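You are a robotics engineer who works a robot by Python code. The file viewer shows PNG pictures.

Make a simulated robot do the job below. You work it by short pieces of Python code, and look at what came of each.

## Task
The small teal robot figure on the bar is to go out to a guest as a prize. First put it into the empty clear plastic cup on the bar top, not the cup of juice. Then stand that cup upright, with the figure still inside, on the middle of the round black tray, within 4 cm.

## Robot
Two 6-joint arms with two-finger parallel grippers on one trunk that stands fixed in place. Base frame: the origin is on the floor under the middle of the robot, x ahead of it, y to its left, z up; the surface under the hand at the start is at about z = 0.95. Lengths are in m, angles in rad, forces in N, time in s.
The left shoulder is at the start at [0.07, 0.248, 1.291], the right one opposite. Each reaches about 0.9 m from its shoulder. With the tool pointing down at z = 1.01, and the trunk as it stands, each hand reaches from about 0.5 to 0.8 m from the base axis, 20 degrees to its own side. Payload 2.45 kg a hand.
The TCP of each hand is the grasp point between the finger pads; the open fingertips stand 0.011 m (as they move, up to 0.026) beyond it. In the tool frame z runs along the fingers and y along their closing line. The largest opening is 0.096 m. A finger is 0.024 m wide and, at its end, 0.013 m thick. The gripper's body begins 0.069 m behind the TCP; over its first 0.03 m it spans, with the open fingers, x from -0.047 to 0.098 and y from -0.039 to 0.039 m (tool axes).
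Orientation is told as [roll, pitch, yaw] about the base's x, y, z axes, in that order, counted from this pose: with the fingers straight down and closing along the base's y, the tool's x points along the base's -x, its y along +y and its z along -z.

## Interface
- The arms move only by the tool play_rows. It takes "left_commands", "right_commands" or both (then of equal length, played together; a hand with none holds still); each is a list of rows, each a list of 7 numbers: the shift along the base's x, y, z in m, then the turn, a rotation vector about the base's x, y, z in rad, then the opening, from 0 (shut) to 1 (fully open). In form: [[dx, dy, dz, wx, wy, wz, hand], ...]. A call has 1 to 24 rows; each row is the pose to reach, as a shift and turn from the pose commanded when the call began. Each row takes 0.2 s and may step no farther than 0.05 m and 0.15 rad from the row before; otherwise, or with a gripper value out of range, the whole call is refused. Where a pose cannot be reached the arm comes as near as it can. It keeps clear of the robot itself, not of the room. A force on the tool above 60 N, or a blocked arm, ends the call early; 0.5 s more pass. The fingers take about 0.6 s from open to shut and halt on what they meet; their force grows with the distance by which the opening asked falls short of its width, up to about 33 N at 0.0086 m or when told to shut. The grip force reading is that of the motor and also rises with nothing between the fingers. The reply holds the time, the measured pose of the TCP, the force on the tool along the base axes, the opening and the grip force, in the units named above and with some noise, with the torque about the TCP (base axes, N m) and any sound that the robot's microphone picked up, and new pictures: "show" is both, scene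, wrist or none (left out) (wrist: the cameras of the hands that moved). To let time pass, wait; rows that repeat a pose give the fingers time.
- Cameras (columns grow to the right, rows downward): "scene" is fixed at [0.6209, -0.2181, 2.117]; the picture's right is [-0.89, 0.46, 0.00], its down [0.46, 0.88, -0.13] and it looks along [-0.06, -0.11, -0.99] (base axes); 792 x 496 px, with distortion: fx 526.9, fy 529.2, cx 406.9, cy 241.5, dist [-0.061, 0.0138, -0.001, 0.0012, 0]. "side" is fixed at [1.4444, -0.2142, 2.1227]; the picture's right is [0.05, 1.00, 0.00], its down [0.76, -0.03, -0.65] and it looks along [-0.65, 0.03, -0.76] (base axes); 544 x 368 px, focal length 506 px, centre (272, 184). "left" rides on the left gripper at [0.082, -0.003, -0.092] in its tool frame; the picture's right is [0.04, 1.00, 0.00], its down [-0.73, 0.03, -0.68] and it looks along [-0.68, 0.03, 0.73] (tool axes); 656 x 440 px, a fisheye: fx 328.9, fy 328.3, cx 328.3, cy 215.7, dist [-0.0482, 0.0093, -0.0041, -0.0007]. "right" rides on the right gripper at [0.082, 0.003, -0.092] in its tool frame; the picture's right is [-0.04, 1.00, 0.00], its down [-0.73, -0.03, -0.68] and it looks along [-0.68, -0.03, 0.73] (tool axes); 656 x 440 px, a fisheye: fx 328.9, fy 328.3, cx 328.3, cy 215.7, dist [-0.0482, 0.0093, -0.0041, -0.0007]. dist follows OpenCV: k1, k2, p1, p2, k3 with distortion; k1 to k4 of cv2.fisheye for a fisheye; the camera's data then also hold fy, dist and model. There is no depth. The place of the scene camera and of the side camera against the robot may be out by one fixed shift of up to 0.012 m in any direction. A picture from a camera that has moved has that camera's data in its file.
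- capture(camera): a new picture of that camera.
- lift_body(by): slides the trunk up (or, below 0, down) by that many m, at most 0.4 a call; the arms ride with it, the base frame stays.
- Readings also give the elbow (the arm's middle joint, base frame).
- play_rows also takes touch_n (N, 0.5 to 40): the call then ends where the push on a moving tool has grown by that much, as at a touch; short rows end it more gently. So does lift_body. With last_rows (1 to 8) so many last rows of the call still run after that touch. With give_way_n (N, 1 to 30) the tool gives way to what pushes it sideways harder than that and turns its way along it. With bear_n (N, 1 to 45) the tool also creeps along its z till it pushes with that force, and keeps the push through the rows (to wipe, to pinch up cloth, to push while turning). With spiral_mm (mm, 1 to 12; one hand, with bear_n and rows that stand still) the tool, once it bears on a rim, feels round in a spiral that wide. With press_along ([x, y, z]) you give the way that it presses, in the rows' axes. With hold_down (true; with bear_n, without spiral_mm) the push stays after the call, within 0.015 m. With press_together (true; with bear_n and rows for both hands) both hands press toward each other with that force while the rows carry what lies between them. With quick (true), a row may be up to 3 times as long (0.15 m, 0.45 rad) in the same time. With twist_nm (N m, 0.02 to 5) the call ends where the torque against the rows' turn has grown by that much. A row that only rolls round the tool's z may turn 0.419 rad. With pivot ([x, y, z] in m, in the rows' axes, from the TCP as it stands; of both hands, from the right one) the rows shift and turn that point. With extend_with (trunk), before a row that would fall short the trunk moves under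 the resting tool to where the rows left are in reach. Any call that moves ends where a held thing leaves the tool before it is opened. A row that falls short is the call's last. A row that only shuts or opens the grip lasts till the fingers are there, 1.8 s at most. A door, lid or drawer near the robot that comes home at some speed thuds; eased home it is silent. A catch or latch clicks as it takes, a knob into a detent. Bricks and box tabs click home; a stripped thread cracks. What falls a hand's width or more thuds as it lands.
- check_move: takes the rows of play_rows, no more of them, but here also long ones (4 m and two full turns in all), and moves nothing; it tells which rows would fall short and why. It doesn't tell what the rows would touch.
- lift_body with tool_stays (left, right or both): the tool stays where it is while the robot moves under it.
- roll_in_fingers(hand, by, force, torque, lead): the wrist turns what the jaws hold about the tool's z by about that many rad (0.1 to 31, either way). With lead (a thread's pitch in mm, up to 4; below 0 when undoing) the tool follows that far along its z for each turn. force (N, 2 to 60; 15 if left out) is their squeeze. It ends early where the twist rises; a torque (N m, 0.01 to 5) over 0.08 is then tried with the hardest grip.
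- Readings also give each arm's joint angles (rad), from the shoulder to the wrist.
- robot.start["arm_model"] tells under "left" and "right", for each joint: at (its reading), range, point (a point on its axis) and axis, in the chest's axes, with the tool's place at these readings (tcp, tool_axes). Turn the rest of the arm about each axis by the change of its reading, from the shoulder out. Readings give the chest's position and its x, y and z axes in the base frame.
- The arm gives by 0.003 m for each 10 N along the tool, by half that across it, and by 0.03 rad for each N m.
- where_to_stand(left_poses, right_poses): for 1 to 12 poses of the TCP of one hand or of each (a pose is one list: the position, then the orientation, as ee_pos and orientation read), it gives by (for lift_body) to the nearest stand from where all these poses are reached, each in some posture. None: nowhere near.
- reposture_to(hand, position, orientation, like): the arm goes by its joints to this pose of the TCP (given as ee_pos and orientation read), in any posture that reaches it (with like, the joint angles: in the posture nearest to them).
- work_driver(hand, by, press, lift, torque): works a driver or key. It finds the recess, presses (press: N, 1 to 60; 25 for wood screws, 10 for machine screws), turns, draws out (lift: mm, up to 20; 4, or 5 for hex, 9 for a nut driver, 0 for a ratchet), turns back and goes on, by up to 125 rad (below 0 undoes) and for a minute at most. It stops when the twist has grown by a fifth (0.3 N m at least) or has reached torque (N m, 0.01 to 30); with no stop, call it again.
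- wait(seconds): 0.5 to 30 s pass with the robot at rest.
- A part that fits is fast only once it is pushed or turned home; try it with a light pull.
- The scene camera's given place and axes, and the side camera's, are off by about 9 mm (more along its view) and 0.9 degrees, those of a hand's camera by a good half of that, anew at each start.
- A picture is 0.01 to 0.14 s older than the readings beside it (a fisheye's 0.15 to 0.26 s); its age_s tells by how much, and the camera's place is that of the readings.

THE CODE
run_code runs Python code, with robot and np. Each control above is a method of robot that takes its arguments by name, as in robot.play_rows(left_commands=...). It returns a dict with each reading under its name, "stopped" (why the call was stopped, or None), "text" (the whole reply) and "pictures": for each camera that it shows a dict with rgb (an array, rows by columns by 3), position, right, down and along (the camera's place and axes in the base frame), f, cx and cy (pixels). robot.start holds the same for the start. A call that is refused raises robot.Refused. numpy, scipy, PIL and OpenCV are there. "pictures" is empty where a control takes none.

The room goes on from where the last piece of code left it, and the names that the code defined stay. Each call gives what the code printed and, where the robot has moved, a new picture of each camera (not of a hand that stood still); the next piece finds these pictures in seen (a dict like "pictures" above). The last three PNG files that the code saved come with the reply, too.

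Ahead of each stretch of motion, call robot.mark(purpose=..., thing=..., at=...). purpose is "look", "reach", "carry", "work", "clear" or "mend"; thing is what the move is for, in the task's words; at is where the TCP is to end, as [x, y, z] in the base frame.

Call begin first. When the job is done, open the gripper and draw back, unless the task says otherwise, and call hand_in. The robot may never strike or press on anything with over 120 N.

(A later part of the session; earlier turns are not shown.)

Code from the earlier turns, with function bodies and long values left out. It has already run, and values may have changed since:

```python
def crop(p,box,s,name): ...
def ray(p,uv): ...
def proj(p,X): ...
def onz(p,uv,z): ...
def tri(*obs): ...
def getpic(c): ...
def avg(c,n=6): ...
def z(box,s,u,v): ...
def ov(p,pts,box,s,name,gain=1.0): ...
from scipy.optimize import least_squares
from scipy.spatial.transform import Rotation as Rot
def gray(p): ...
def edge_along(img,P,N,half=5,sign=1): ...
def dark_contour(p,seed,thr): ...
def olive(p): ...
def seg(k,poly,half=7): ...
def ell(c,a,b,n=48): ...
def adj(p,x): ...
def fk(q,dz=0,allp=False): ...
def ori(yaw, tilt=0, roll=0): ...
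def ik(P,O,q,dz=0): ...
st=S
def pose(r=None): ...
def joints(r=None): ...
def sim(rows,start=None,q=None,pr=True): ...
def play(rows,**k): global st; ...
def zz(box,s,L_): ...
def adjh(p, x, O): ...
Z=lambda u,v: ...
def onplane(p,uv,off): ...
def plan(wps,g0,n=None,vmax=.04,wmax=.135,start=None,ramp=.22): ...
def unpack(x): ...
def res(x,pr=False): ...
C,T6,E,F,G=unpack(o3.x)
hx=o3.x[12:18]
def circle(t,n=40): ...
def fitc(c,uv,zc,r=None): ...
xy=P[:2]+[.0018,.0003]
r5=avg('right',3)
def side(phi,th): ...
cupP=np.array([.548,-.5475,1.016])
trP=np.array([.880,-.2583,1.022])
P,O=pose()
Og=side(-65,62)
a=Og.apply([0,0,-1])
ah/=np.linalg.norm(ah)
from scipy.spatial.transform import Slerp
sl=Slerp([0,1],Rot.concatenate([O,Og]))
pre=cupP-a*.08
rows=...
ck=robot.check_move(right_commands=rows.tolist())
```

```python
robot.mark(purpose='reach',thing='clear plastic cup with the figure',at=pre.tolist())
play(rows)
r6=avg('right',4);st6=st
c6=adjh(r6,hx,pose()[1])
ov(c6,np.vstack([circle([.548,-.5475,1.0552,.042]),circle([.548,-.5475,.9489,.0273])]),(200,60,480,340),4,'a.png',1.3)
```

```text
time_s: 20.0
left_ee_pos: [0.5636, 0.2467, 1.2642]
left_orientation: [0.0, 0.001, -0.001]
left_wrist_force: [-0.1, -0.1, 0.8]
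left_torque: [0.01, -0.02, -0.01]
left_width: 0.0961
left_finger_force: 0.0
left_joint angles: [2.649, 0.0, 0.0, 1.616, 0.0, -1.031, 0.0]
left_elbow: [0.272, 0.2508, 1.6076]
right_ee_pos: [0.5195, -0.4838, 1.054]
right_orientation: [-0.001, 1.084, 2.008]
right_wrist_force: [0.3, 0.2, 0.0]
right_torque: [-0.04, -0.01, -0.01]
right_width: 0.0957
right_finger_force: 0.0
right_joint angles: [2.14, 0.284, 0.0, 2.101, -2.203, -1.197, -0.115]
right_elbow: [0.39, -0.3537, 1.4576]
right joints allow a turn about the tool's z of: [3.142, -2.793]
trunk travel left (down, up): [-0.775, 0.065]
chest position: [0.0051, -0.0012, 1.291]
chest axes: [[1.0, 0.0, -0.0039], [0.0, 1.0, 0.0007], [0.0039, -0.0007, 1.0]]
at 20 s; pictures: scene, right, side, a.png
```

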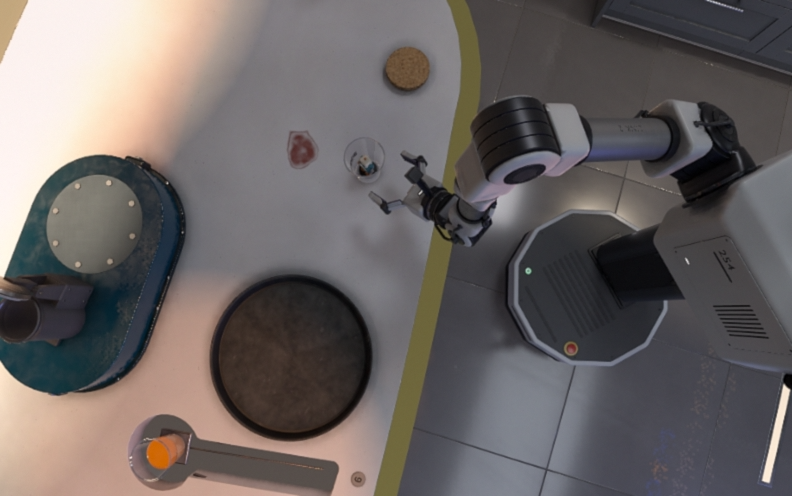

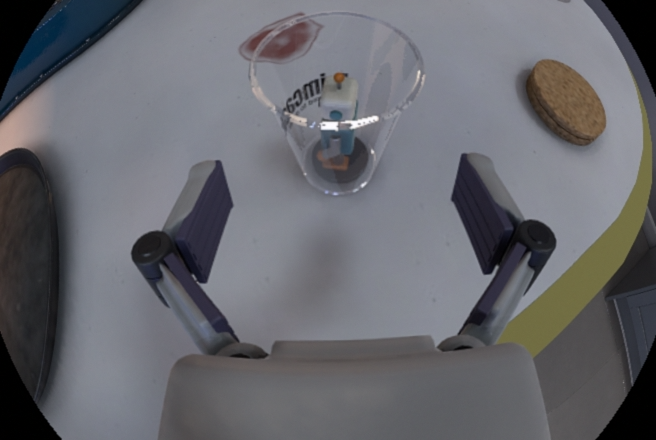

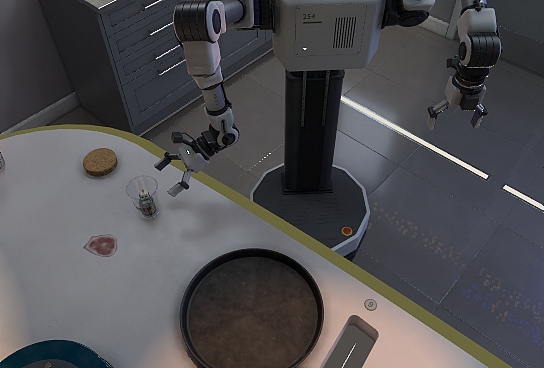

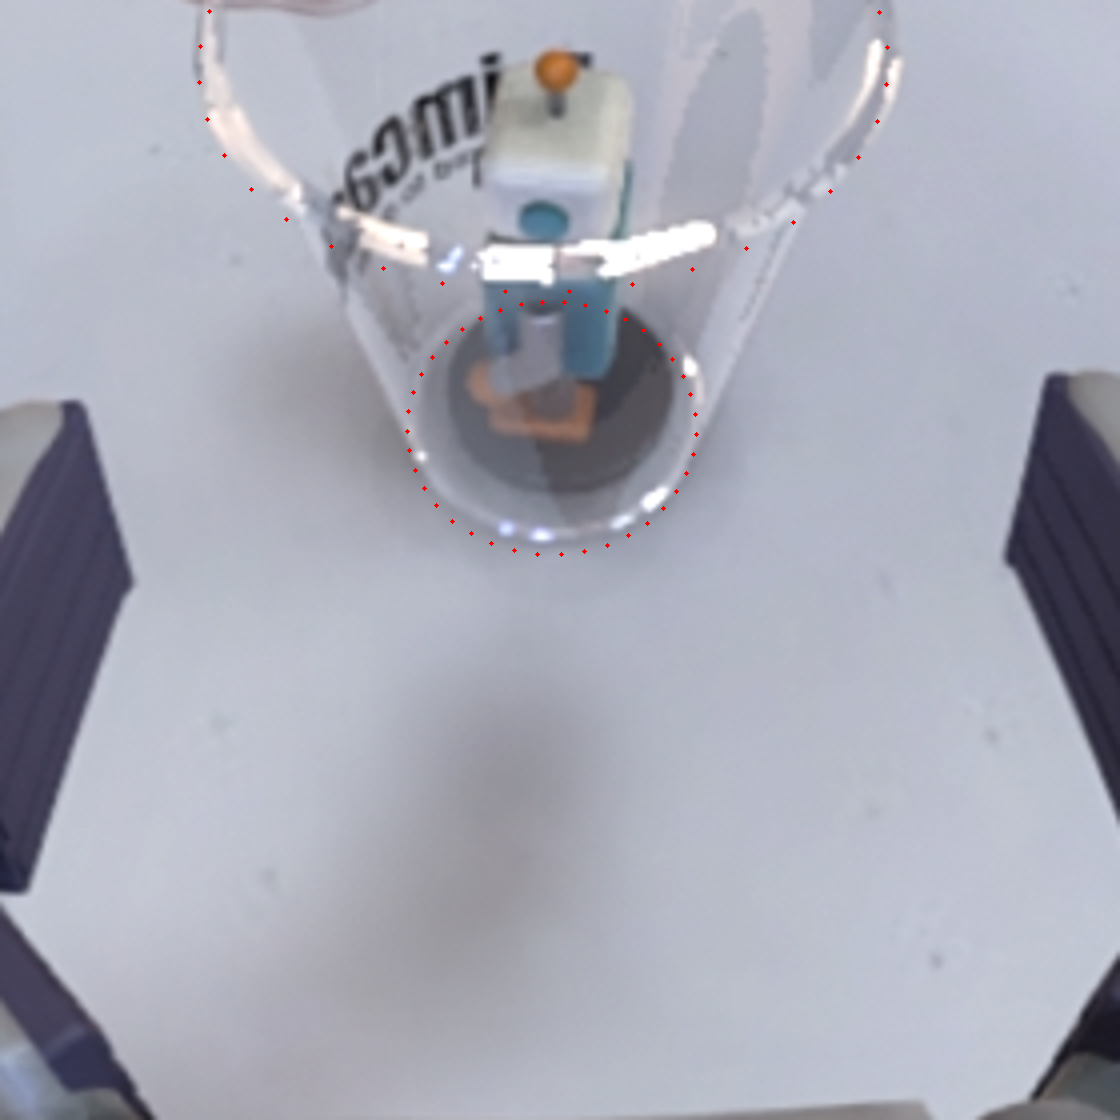

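```python
b=(200,60)
rim=np.vstack([zz(b,4,[(207,50),(228,125),(295,195),(390,238),(520,264),(660,250),(800,197),(870,120),(888,60)]),[(336,13),(300,17),(380,21)]])
cb=zz(b,4,[(420,456),(505,527),(542,535),(622,520),(655,498),(700,410),(690,366)])
for uv,r,z0 in((rim,.0418,1.055),(cb,.0271,.949)):
    def f(x):
        Pz=onz(c6,uv,x[2]);return np.linalg.norm(Pz[:,:2]-x[:2],axis=1)-r
    oo=least_squares(f,[.548,-.547,z0]);print(oo.x,np.abs(oo.fun).max(),fitc(c6,uv,z0),Og.inv().apply(oo.x-pose()[0]))
```

```text
[ 0.5485 -0.5499  1.0566] 0.0011971258257412465 (array([ 0.5492, -0.5515,  0.0424]), np.float64(0.001222035873009994)) [-0.0362  0.0017 -0.0625]
[ 0.5483 -0.5497  0.9527] 0.00018729618238878462 (array([ 0.5491, -0.5516,  0.0276]), np.float64(0.00019079760727614206)) [ 0.0557  0.0018 -0.111 ]
at 20 s; pictures: none, as the robot has not moved
```

```python
cupP=np.array([.5485,-.5502,1.016])
robot.mark(purpose='reach',thing='clear plastic cup with the figure',at=cupP.tolist())
rows=plan([(cupP,Og,.096)],.096,vmax=.02)
play(rows)
```

```text
time_s: 22.1
left_ee_pos: [0.5638, 0.2463, 1.2642]
left_orientation: [0.002, 0.001, -0.001]
left_wrist_force: [0.2, 0.3, 0.0]
left_torque: [-0.03, 0.06, 0.0]
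left_width: 0.0961
left_finger_force: 0.1
left_joint angles: [2.649, 0.0, 0.0, 1.616, 0.0, -1.031, 0.0]
left_elbow: [0.272, 0.2508, 1.6076]
right_ee_pos: [0.5483, -0.5486, 1.0152]
right_orientation: [-0.001, 1.084, 2.008]
right_wrist_force: [0.1, 0.5, 0.6]
right_torque: [0.0, 0.0, 0.01]
right_width: 0.0957
right_finger_force: 0.2
right_joint angles: [2.035, 0.452, 0.0, 1.894, -2.327, -1.154, -0.23]
right_elbow: [0.3872, -0.4126, 1.416]
right joints allow a turn about the tool's z of: [3.142, -2.618]
trunk travel left (down, up): [-0.775, 0.065]
chest position: [0.0053, -0.0015, 1.291]
chest axes: [[1.0, 0.0, -0.004], [0.0, 1.0, 0.0009], [0.004, -0.0009, 1.0]]
at 22 s; pictures: scene, right, side
```

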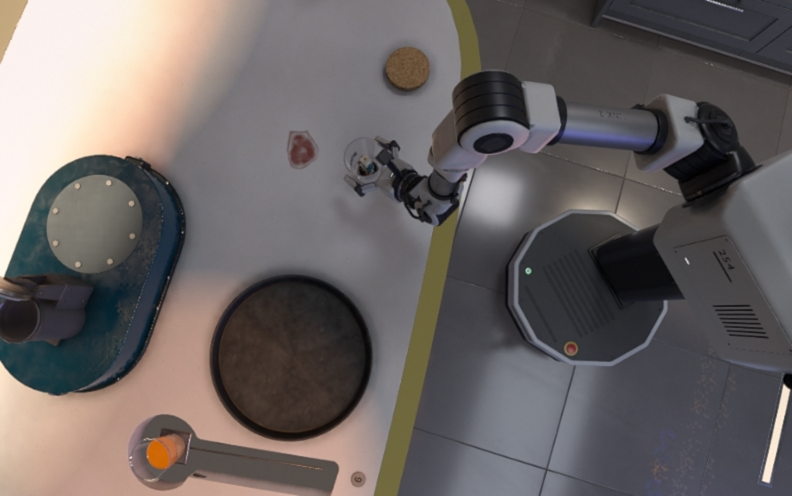

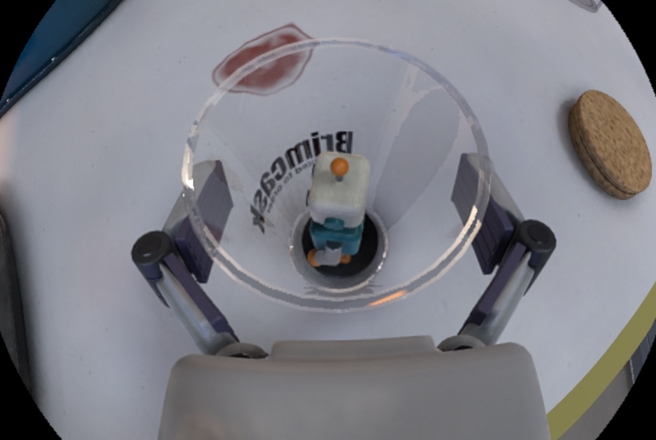

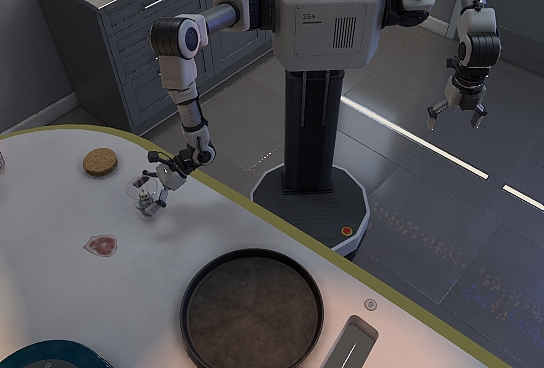

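```python
GC=.072
play([[0,0,0,0,0,0,.082/.096],[0,0,0,0,0,0,.076/.096],[0,0,0,0,0,0,GC/.096]])
```

```text
time_s: 23.7
left_ee_pos: [0.5638, 0.2465, 1.2641]
left_orientation: [0.0, 0.001, -0.001]
left_wrist_force: [-0.1, 0.6, 0.4]
left_mean force: [-0.11, -0.04, -0.07]
left_torque: [0.0, 0.03, -0.05]
left_width: 0.0961
left_finger_force: 0.0
left_joint angles: [2.649, 0.0, 0.0, 1.616, 0.0, -1.031, 0.0]
left_elbow: [0.272, 0.2508, 1.6076]
right_ee_pos: [0.5486, -0.5482, 1.0157]
right_orientation: [0.005, 1.082, 2.01]
right_wrist_force: [1.0, 0.0, 0.6]
right_mean force: [-0.22, -0.11, 0.06]
right_torque: [-0.02, 0.0, 0.0]
right_width: 0.0724
right_finger_force: 0.1
right_joint angles: [2.039, 0.452, 0.0, 1.895, -2.323, -1.15, -0.236]
right_elbow: [0.388, -0.4127, 1.4154]
right joints allow a turn about the tool's z of: [3.142, -2.618]
trunk travel left (down, up): [-0.775, 0.065]
chest position: [0.0053, -0.0014, 1.291]
chest axes: [[1.0, 0.0, -0.004], [0.0, 1.0, 0.0009], [0.004, -0.0009, 1.0]]
at 24 s; pictures: scene, right, side
```

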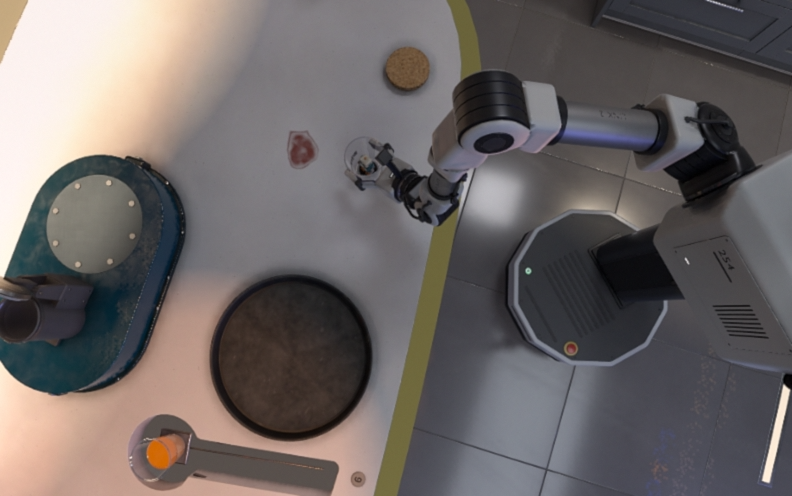

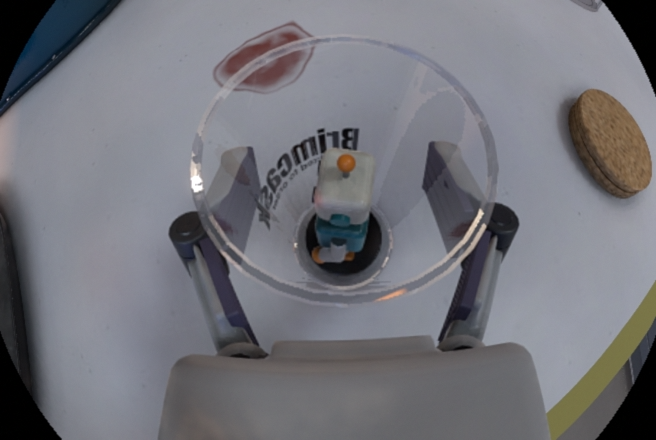

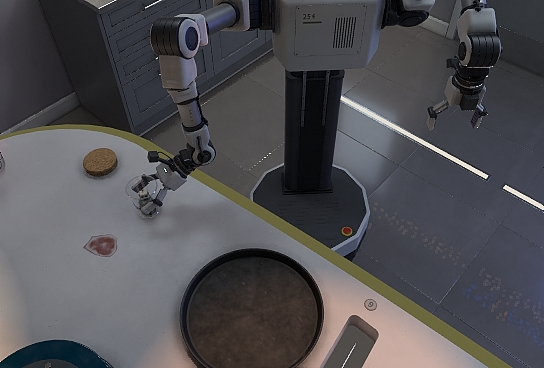

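```python
GC=.0685
play([[0,0,0,0,0,0,GC/.096]])
```

```text
time_s: 24.3
left_ee_pos: [0.5637, 0.2467, 1.2642]
left_orientation: [0.0, 0.001, -0.001]
left_wrist_force: [0.2, -0.1, -0.3]
left_mean force: [0.07, 0.26, -0.09]
left_torque: [0.01, -0.02, 0.04]
left_width: 0.0961
left_finger_force: 0.2
left_joint angles: [2.649, 0.0, 0.0, 1.616, 0.0, -1.031, 0.0]
left_elbow: [0.272, 0.2508, 1.6076]
right_ee_pos: [0.5489, -0.5483, 1.0158]
right_orientation: [0.004, 1.081, 2.012]
right_wrist_force: [-0.1, 0.0, 0.7]
right_mean force: [0.26, 0.03, 0.29]
right_torque: [0.0, -0.02, 0.03]
right_width: 0.0699
right_finger_force: 4.6
right_joint angles: [2.039, 0.454, 0.0, 1.894, -2.323, -1.148, -0.237]
right_elbow: [0.388, -0.4127, 1.4154]
right joints allow a turn about the tool's z of: [3.142, -2.618]
trunk travel left (down, up): [-0.775, 0.065]
chest position: [0.0051, -0.0012, 1.291]
chest axes: [[1.0, 0.0, -0.0039], [0.0, 1.0, 0.0007], [0.0039, -0.0007, 1.0]]
at 24 s; pictures: scene, side
```

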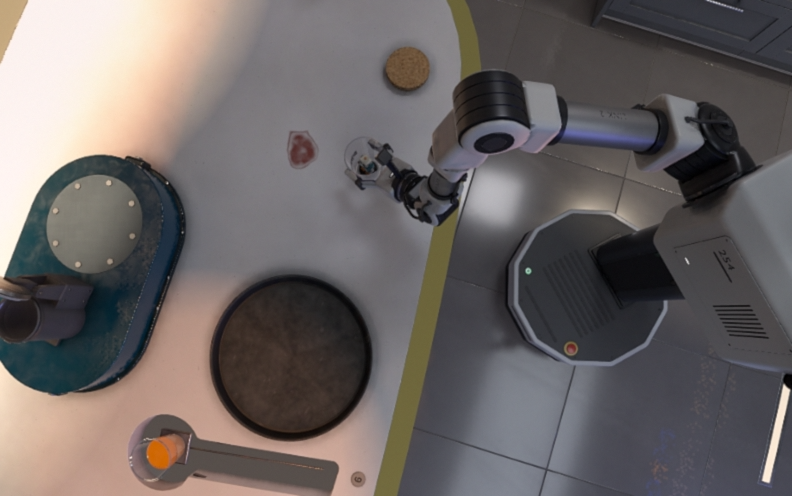

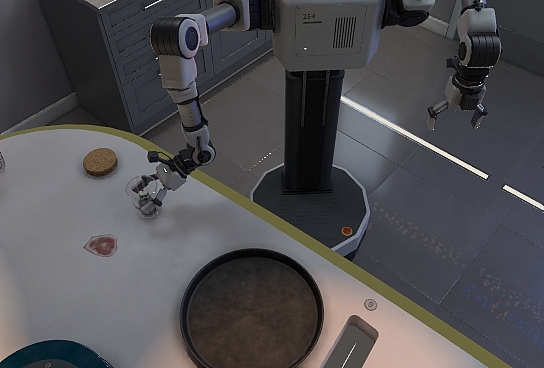

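```python
r7=avg('right',3);sc7=avg('scene',3)
e=edge_along(gray(sc7),*ell((291,357),81,83),3);print('tray',fitc(C['sc'],e,T6[3,2]))
P,O=pose();c7=adjh(r7,hx,O)
ov(c7,np.vstack([circle([.5495,-.5515,1.056,.042]),circle([.5495,-.5515,.950,.0273])]),(160,10,530,330),3,'a.png',1.3)
Ot=side(-24,62);tgt=np.array([.877,-.257,1.036])
sl=Slerp([0,1],Rot.concatenate([O,Ot]))
rows=plan([(P+[.003,.003,.035],sl(.01),GC),([.60,-.502,1.085],sl(.16),GC),([.73,-.385,1.09],sl(.56),GC),([.855,-.276,1.07],sl(.95),GC),(tgt,Ot,GC)],GC,vmax=.03,ramp=.25)
sim(rows);print(len(rows))
print(robot.check_move(right_commands=rows.tolist())['text'])
```

```text
tray (array([ 0.8803, -0.2579,  0.1746]), np.float64(0.0006562625964688373))
[ 0.549  -0.5482  1.0207] [ 2.04  0.45  1.88 -2.32 -1.14 -0.25] 0.0 0.005 0.0
[ 0.5494 -0.5478  1.0305] [ 2.07  0.46  1.9  -2.31 -1.14 -0.27] 0.0 0.01 0.001
[ 0.5509 -0.5463  1.0453] [ 2.11  0.46  1.91 -2.3  -1.14 -0.3 ] 0.0 0.015 0.004
[ 0.5578 -0.5399  1.062 ] [ 2.15  0.45  1.92 -2.28 -1.13 -0.33] 0.0 0.019 0.016
[ 0.5728 -0.5264  1.0747] [ 2.17  0.41  1.92 -2.26 -1.09 -0.36] 0.0 0.024 0.033
[ 0.5919 -0.5092  1.0834] [ 2.18  0.35  1.89 -2.24 -1.05 -0.37] 0.0 0.027 0.043
[ 0.6121 -0.4911  1.086 ] [ 2.17  0.29  1.86 -2.22 -1.   -0.38] 0.0 0.027 0.045
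[ 0.6323 -0.4728  1.0873] [ 2.16  0.24  1.82 -2.21 -0.96 -0.39] 0.0 0.027 0.044
[ 0.6525 -0.4545  1.0884] [ 2.14  0.19  1.77 -2.19 -0.91 -0.4 ] 0.0 0.027 0.044
[ 0.6728 -0.4362  1.0891] [ 2.12  0.14  1.72 -2.18 -0.87 -0.42] 0.0 0.027 0.044
[ 0.693  -0.418   1.0896] [ 2.11  0.1   1.67 -2.16 -0.83 -0.44] 0.0 0.027 0.044
[ 0.7134 -0.3998  1.0899] [ 2.09  0.06  1.61 -2.15 -0.79 -0.47] 0.0 0.027 0.045
[ 0.7337 -0.3817  1.09  ] [ 2.06  0.03  1.55 -2.13 -0.74 -0.51] 0.0 0.027 0.045
[ 0.7541 -0.3638  1.0893] [ 2.04  0.    1.48 -2.11 -0.7  -0.55] 0.0 0.027 0.046
[ 0.7744 -0.346   1.0878] [ 2.01 -0.02  1.4  -2.09 -0.66 -0.59] 0.0 0.027 0.047
[ 0.7947 -0.3283  1.0853] [ 1.97 -0.04  1.32 -2.07 -0.62 -0.64] 0.0 0.027 0.047
[ 0.815  -0.3107  1.0817] [ 1.93 -0.06  1.22 -2.04 -0.57 -0.7 ] 0.0 0.027 0.046
[ 0.8351 -0.2932  1.0768] [ 1.88 -0.08  1.12 -1.99 -0.53 -0.79] 0.0 0.027 0.044
[ 0.8526 -0.2781  1.071 ] [ 1.83 -0.09  1.01 -1.92 -0.49 -0.88] 0.0 0.024 0.035
[ 0.8645 -0.2678  1.0603] [ 1.77 -0.1   0.91 -1.86 -0.48 -0.96] 0.0 0.019 0.021
[ 0.871  -0.2622  1.0483] [ 1.72 -0.1   0.83 -1.82 -0.47 -1.01] 0.0 0.015 0.01
[ 0.875  -0.2587  1.04  ] [ 1.69 -0.1   0.78 -1.79 -0.46 -1.05] 0.0 0.01 0.006
[ 0.877 -0.257  1.036] [ 1.67 -0.1   0.75 -1.77 -0.46 -1.07] 0.0 0.005 0.003
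23
every row is in reach
at 24 s; pictures: scene, side, a.png
```

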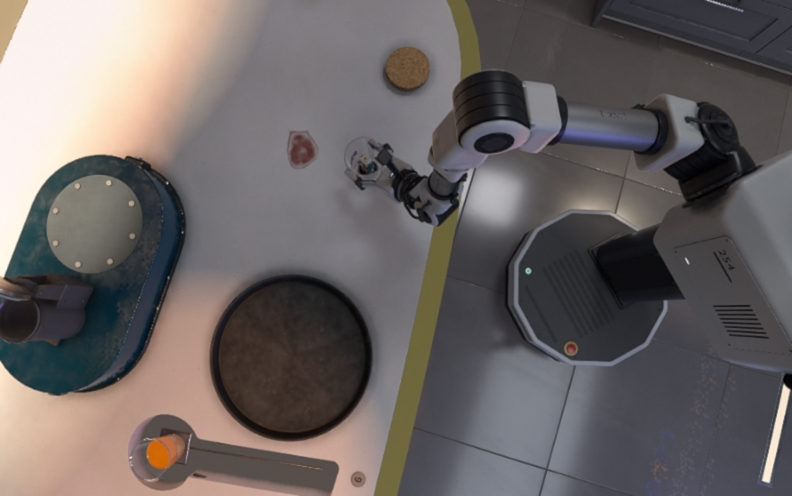

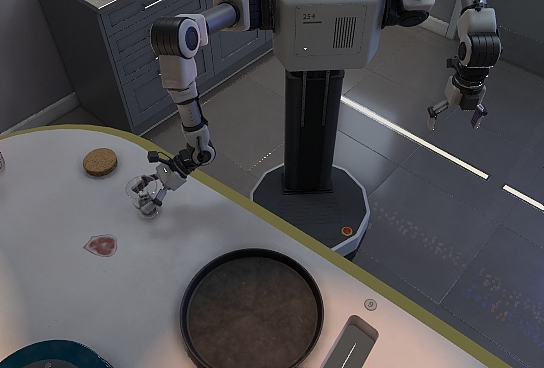

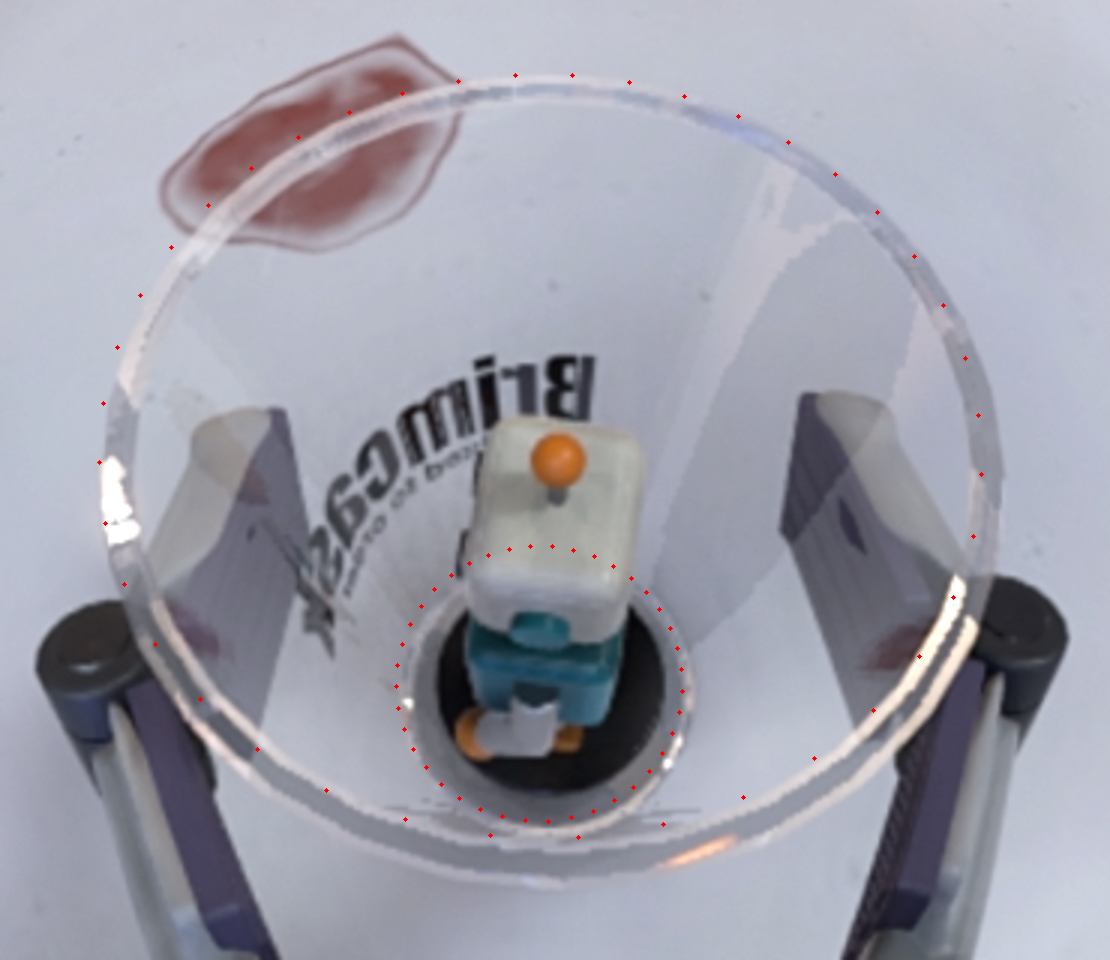

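```python
robot.mark(purpose='carry',thing='clear plastic cup with the figure',at=[.877,-.257,1.021])
play(rows)
```

```text
time_s: 29.9
left_ee_pos: [0.5649, 0.2483, 1.2661]
left_orientation: [0.0, 0.001, -0.001]
left_wrist_force: [-0.2, 0.3, 0.0]
left_torque: [-0.02, -0.01, 0.0]
left_width: 0.0961
left_finger_force: 0.1
left_joint angles: [2.653, 0.0, 0.0, 1.62, 0.0, -1.03, 0.0]
left_elbow: [0.2751, 0.2513, 1.6064]
right_ee_pos: [0.876, -0.2564, 1.0345]
right_orientation: [-0.005, 1.083, 2.718]
right_wrist_force: [0.3, -0.1, -0.3]
right_torque: [-0.03, -0.01, 0.01]
right_width: 0.0699
right_finger_force: 2.8
right_joint angles: [1.7, -0.106, 0.0, 0.813, -1.84, -0.469, -0.991]
right_elbow: [0.4456, -0.2088, 1.3071]
right joints allow a turn about the tool's z of: [4.014, -1.92]
trunk travel left (down, up): [-0.775, 0.065]
chest position: [0.0058, 0.0009, 1.2905]
chest axes: [[1.0, 0.0, -0.0048], [0.0, 1.0, -0.0002], [0.0048, 0.0002, 1.0]]
at 30 s; pictures: scene, right, side
```

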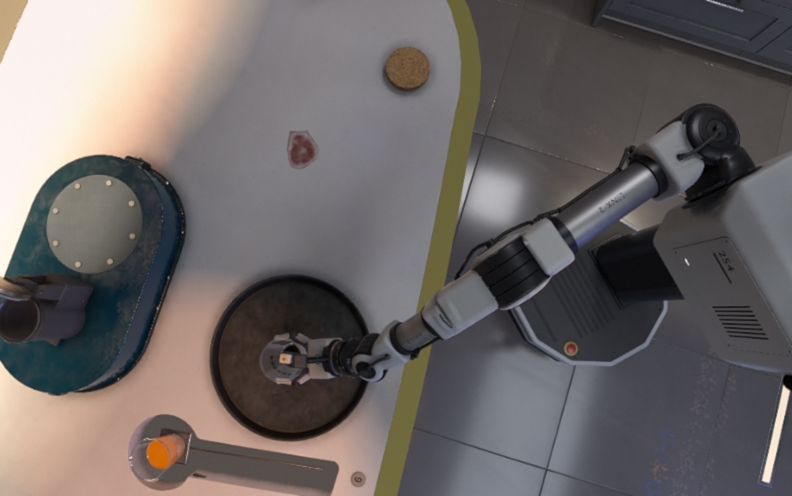

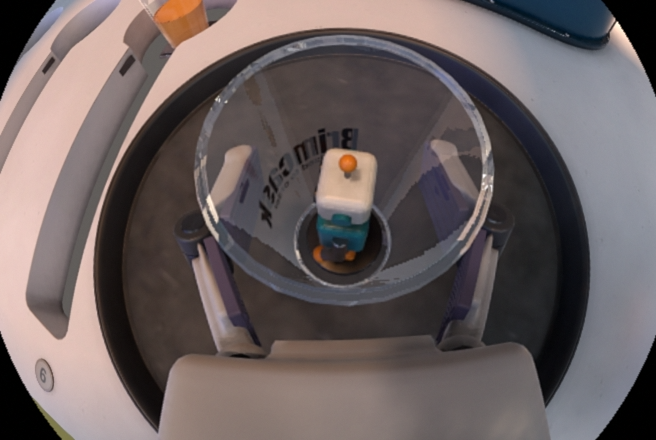

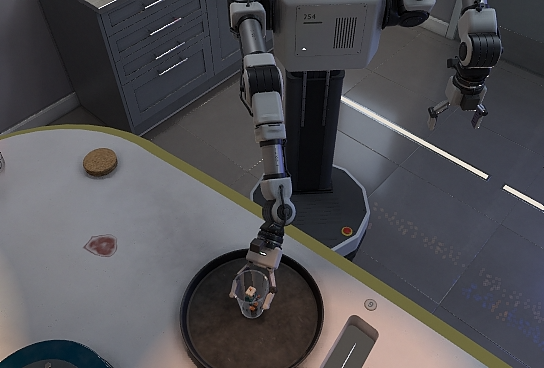

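```python
play([[min(i,3)*.0004,-min(i,3)*.0002,-.003*i,0,0,0,GC/.096] for i in range(1,8)],touch_n=1.5)
```

```text
time_s: 31.9
left_ee_pos: [0.5652, 0.2482, 1.266]
left_orientation: [0.0, 0.001, -0.001]
left_wrist_force: [-0.5, -0.5, 0.1]
left_torque: [0.0, 0.01, 0.01]
left_width: 0.0961
left_finger_force: 0.1
left_joint angles: [2.653, 0.0, 0.0, 1.62, 0.0, -1.03, 0.0]
left_elbow: [0.2751, 0.2513, 1.6064]
right_ee_pos: [0.8792, -0.258, 1.0193]
right_orientation: [-0.004, 1.083, 2.72]
right_wrist_force: [-0.5, -0.1, -0.7]
right_torque: [0.03, -0.03, 0.02]
right_width: 0.0693
right_finger_force: 2.4
right_joint angles: [1.653, -0.101, 0.0, 0.759, -1.829, -0.468, -1.011]
right_elbow: [0.4434, -0.2092, 1.2895]
right joints allow a turn about the tool's z of: [4.014, -1.92]
trunk travel left (down, up): [-0.775, 0.065]
chest position: [0.0059, 0.0008, 1.2904]
chest axes: [[1.0, 0.0, -0.005], [0.0, 1.0, -0.0001], [0.005, 0.0001, 1.0]]
stopped in row 7 (right hand): the force on the tool changed by as much as was asked; the commanded pose now lies on the row's line, as far along as the tool got
at 32 s; pictures: scene, right, side
```

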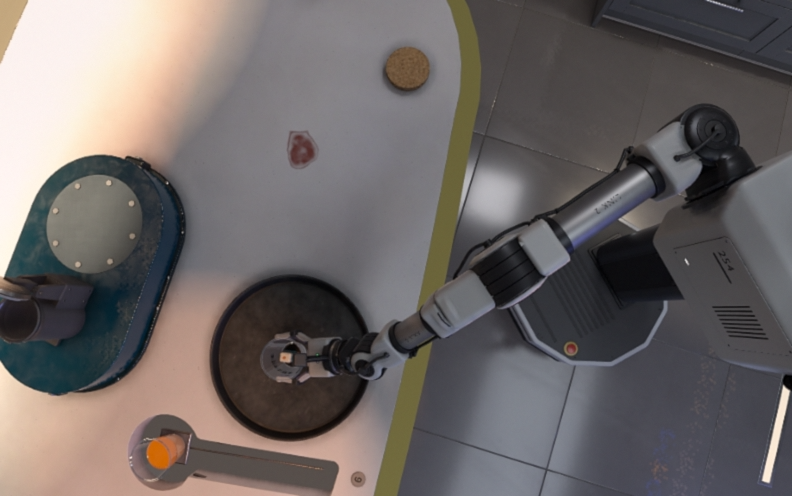

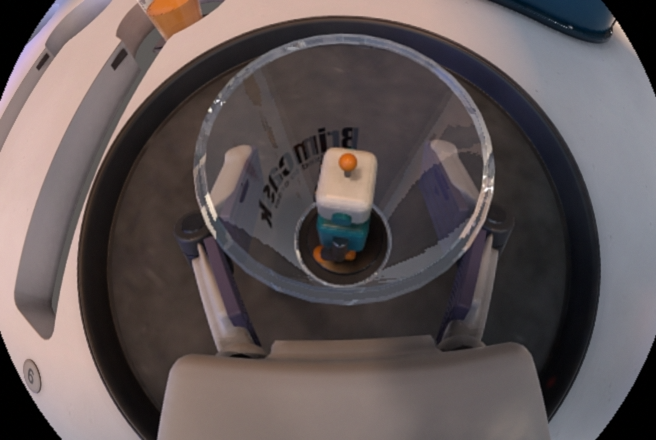

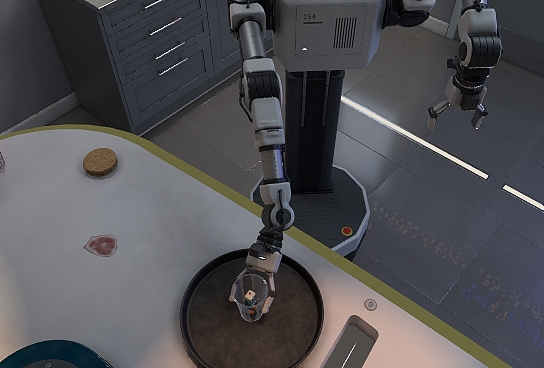

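```python
P,O=pose();a=O.apply([0,0,-1]);ah=np.array([a[0],a[1],0]);ah/=np.linalg.norm(ah)
end=P-ah*.17+[0,0,.13]
robot.mark(purpose='clear',thing='clear plastic cup with the figure',at=end.tolist())
rows=plan([(P-ah*.06+[0,0,.018],O,.096),(end,O,.096)],.096,vmax=.035,ramp=.3)
rows=np.vstack([[0,0,0,0,0,0,.08/.096],[0,0,0,0,0,0,1],[0,0,0,0,0,0,1],rows])
ck=robot.check_move(right_commands=rows.tolist());print(ck['text'])
if 'would fall short' not in ck['text']: play(rows)
```

```text
right hand would fall short: row 11, 12 (row 11: the arm would meet the robot's body; short by 0.02 m and 0.0 rad; the last pose is in reach with the trunk moved by -0.3 m; with extend_with the robot looks for a place from which the rows are in reach)
at 32 s; pictures: scene, side
```

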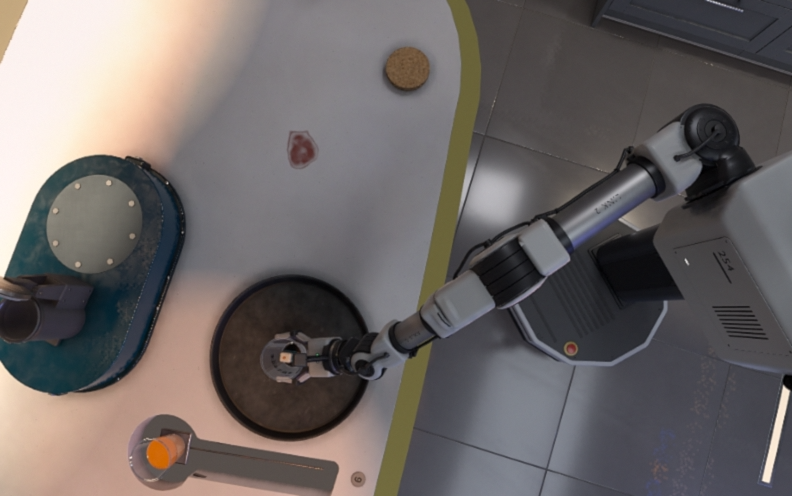

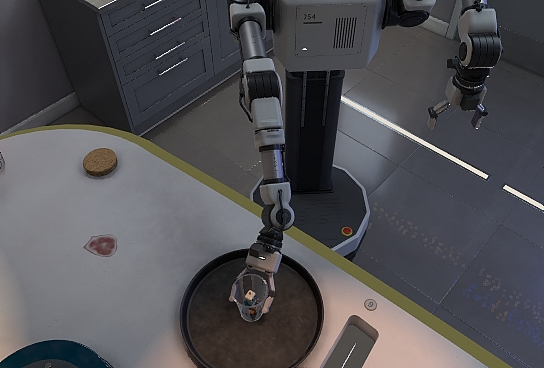

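```python
end=np.array([.72,-.265,1.15])
rows=plan([(P-ah*.065+[0,0,.02],O,.096),([.775,-.235,1.09],O,.096),(end,O,.096)],.096,vmax=.035,ramp=.3)
rows=np.vstack([[0,0,0,0,0,0,.08/.096],[0,0,0,0,0,0,1],[0,0,0,0,0,0,1],rows])
sim(rows)
ck=robot.check_move(right_commands=rows.tolist());print(ck['text'])
if 'would fall short' not in ck['text']:
    robot.mark(purpose='clear',thing='clear plastic cup with the figure',at=end.tolist())
    play(rows)
```

```text
[ 0.8792 -0.258   1.0193] [ 1.62 -0.1   0.69 -1.76 -0.46 -1.1 ] 0.0 0.0 0.0
[ 0.8792 -0.258   1.0193] [ 1.62 -0.1   0.69 -1.76 -0.46 -1.1 ] 0.0 0.0 0.0
[ 0.8792 -0.258   1.0193] [ 1.62 -0.1   0.69 -1.76 -0.46 -1.1 ] 0.0 0.0 0.0
[ 0.8717 -0.2534  1.0201] [ 1.65 -0.11  0.76 -1.83 -0.47 -1.01] 0.0 0.009 0.0
[ 0.8537 -0.2428  1.0242] [ 1.72 -0.13  0.92 -1.95 -0.51 -0.84] 0.0 0.021 0.0
[ 0.826  -0.2322  1.0359] [ 1.82 -0.17  1.12 -2.08 -0.56 -0.66] 0.0 0.032 0.0
[ 0.8005 -0.2323  1.0571] [ 1.92 -0.18  1.3  -2.16 -0.59 -0.53] 0.0 0.033 0.0
[ 0.7803 -0.2343  1.0837] [ 2.02 -0.19  1.43 -2.21 -0.6  -0.46] 0.0 0.033 0.0
[ 0.7584 -0.2397  1.1084] [ 2.11 -0.2   1.56 -2.26 -0.61 -0.39] 0.0 0.033 0.0
[ 0.7382 -0.2511  1.1304] [ 2.19 -0.19  1.67 -2.32 -0.61 -0.33] 0.0 0.032 0.0
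[ 0.7253 -0.2607  1.1443] [ 2.24 -0.17  1.73 -2.36 -0.62 -0.3 ] 0.0 0.021 0.0
[ 0.72  -0.265  1.15 ] [ 2.26 -0.16  1.76 -2.37 -0.62 -0.29] 0.0 0.009 0.0
every row is in reach
time_s: 35.6
left_ee_pos: [0.5647, 0.2484, 1.2662]
left_orientation: [0.0, 0.001, -0.001]
left_wrist_force: [0.2, 1.3, 0.0]
left_torque: [-0.02, 0.01, -0.01]
left_width: 0.0961
left_finger_force: 0.0
left_joint angles: [2.649, 0.0, 0.0, 1.616, 0.0, -1.031, 0.0]
left_elbow: [0.2734, 0.2479, 1.6083]
right_ee_pos: [0.7172, -0.2653, 1.1498]
right_orientation: [-0.006, 1.084, 2.713]
right_wrist_force: [-0.2, 0.3, 0.3]
right_torque: [-0.02, 0.01, 0.03]
right_width: 0.0961
right_finger_force: 0.1
right_joint angles: [2.279, -0.169, 0.0, 1.789, -2.382, -0.637, -0.269]
right_elbow: [0.3704, -0.184, 1.5055]
right joints allow a turn about the tool's z of: [3.142, -2.618]
trunk travel left (down, up): [-0.775, 0.065]
chest position: [0.0055, 0.0016, 1.29]
chest axes: [[1.0, 0.0, -0.0042], [0.0, 1.0, -0.0003], [0.0042, 0.0003, 1.0]]
at 36 s; pictures: scene, right, side
```

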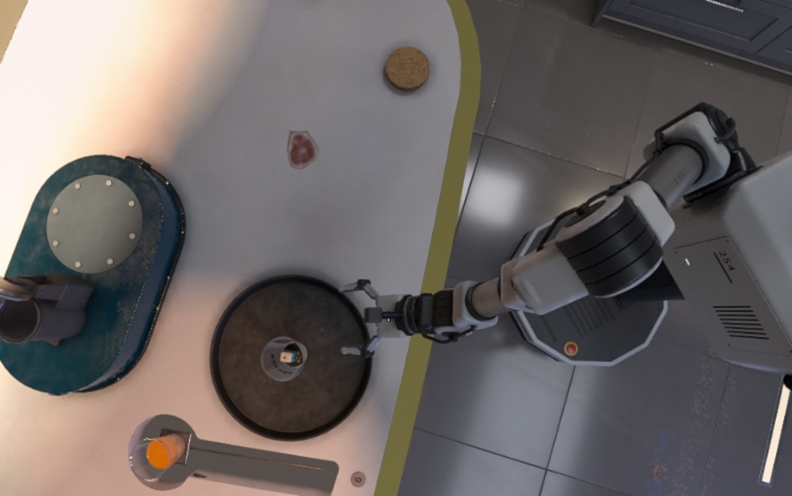

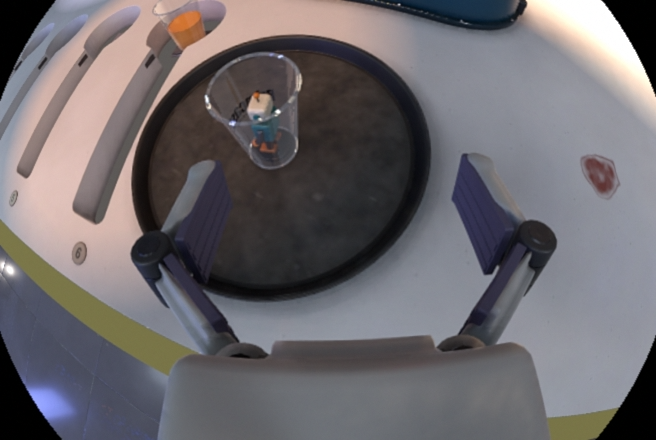

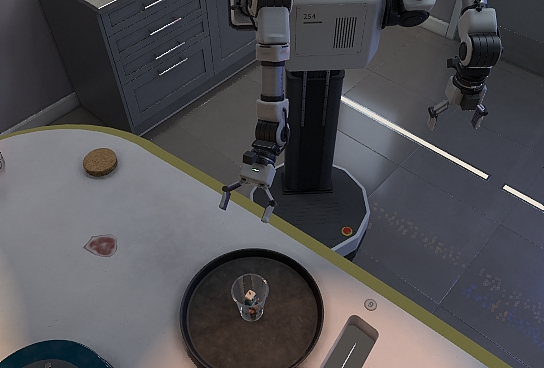

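```python
sc8=avg('scene',4);r8=avg('right',4);sd8=avg('side',4)
e=edge_along(gray(sc8),*ell((291,357),81,83),3);e=e[(e[:,0]<345)]
tc=fitc(C['sc'],e,T6[3,2])[0]
e2=edge_along(gray(sc8),*ell((283.5,359),22.5,22.5),2.5,sign=-1)
cc=fitc(C['sc'],e2,1.059)
print('tray',tc,'cup',cc,'offset',np.linalg.norm(cc[0][:2]-tc[:2]))
pts=np.vstack([circle([*cc[0][:2],1.059,.042],24),circle([*cc[0][:2],.953,.0273],16),[[*tc[:2],.951]]])
ov(C['sc']|{'rgb':sc8['rgb']},pts,(240,315,330,405),8,'a.png',1.8)
ov(adjh(r8,hx,pose()[1]),pts,(180,35,340,185),5,'b.png',1.4)
ov(C['sd']|{'rgb':sd8['rgb']},pts,(210,260,295,335),9,'c.png',2)
```

```text
tray [ 0.8804 -0.2578  0.1746] cup (array([ 0.8736, -0.258 ,  0.0441]), np.float64(0.0035954609753422184)) offset 0.006788238492256487
at 36 s; pictures: a.png, b.png, c.png
```

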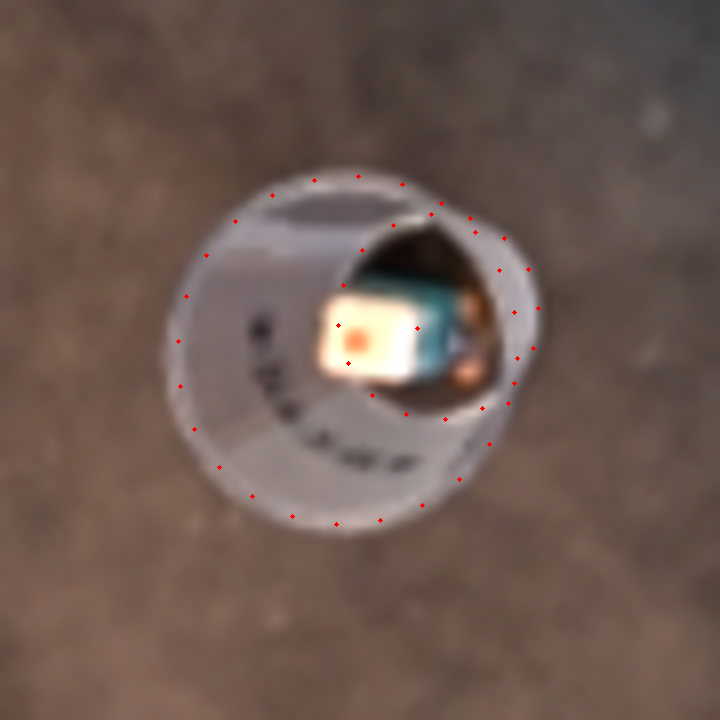

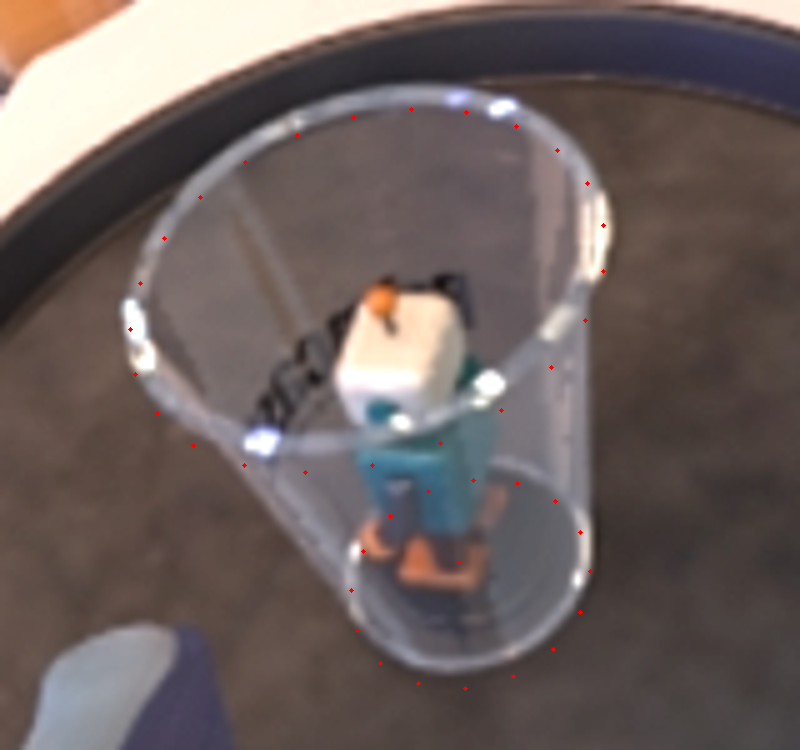

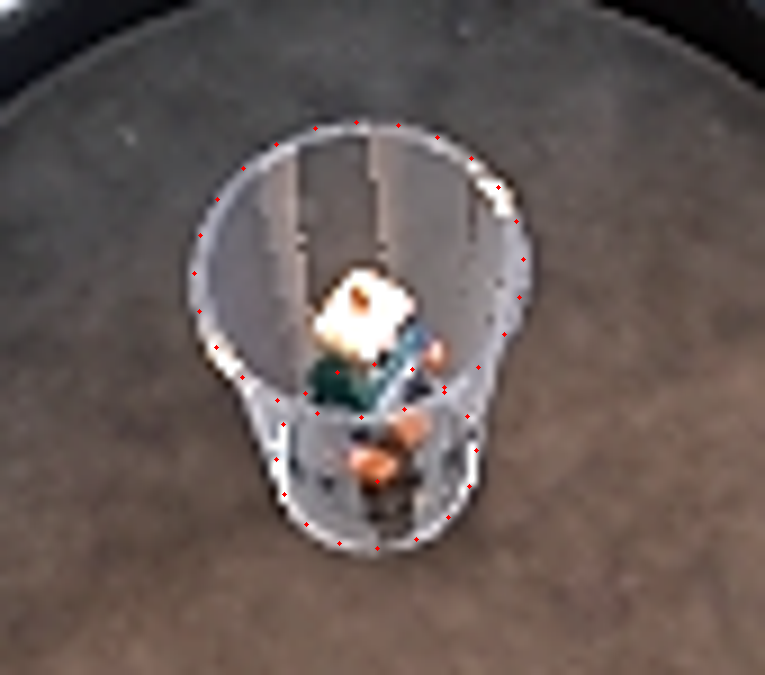

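Request:
hand_in()

```text
Handed in.
```

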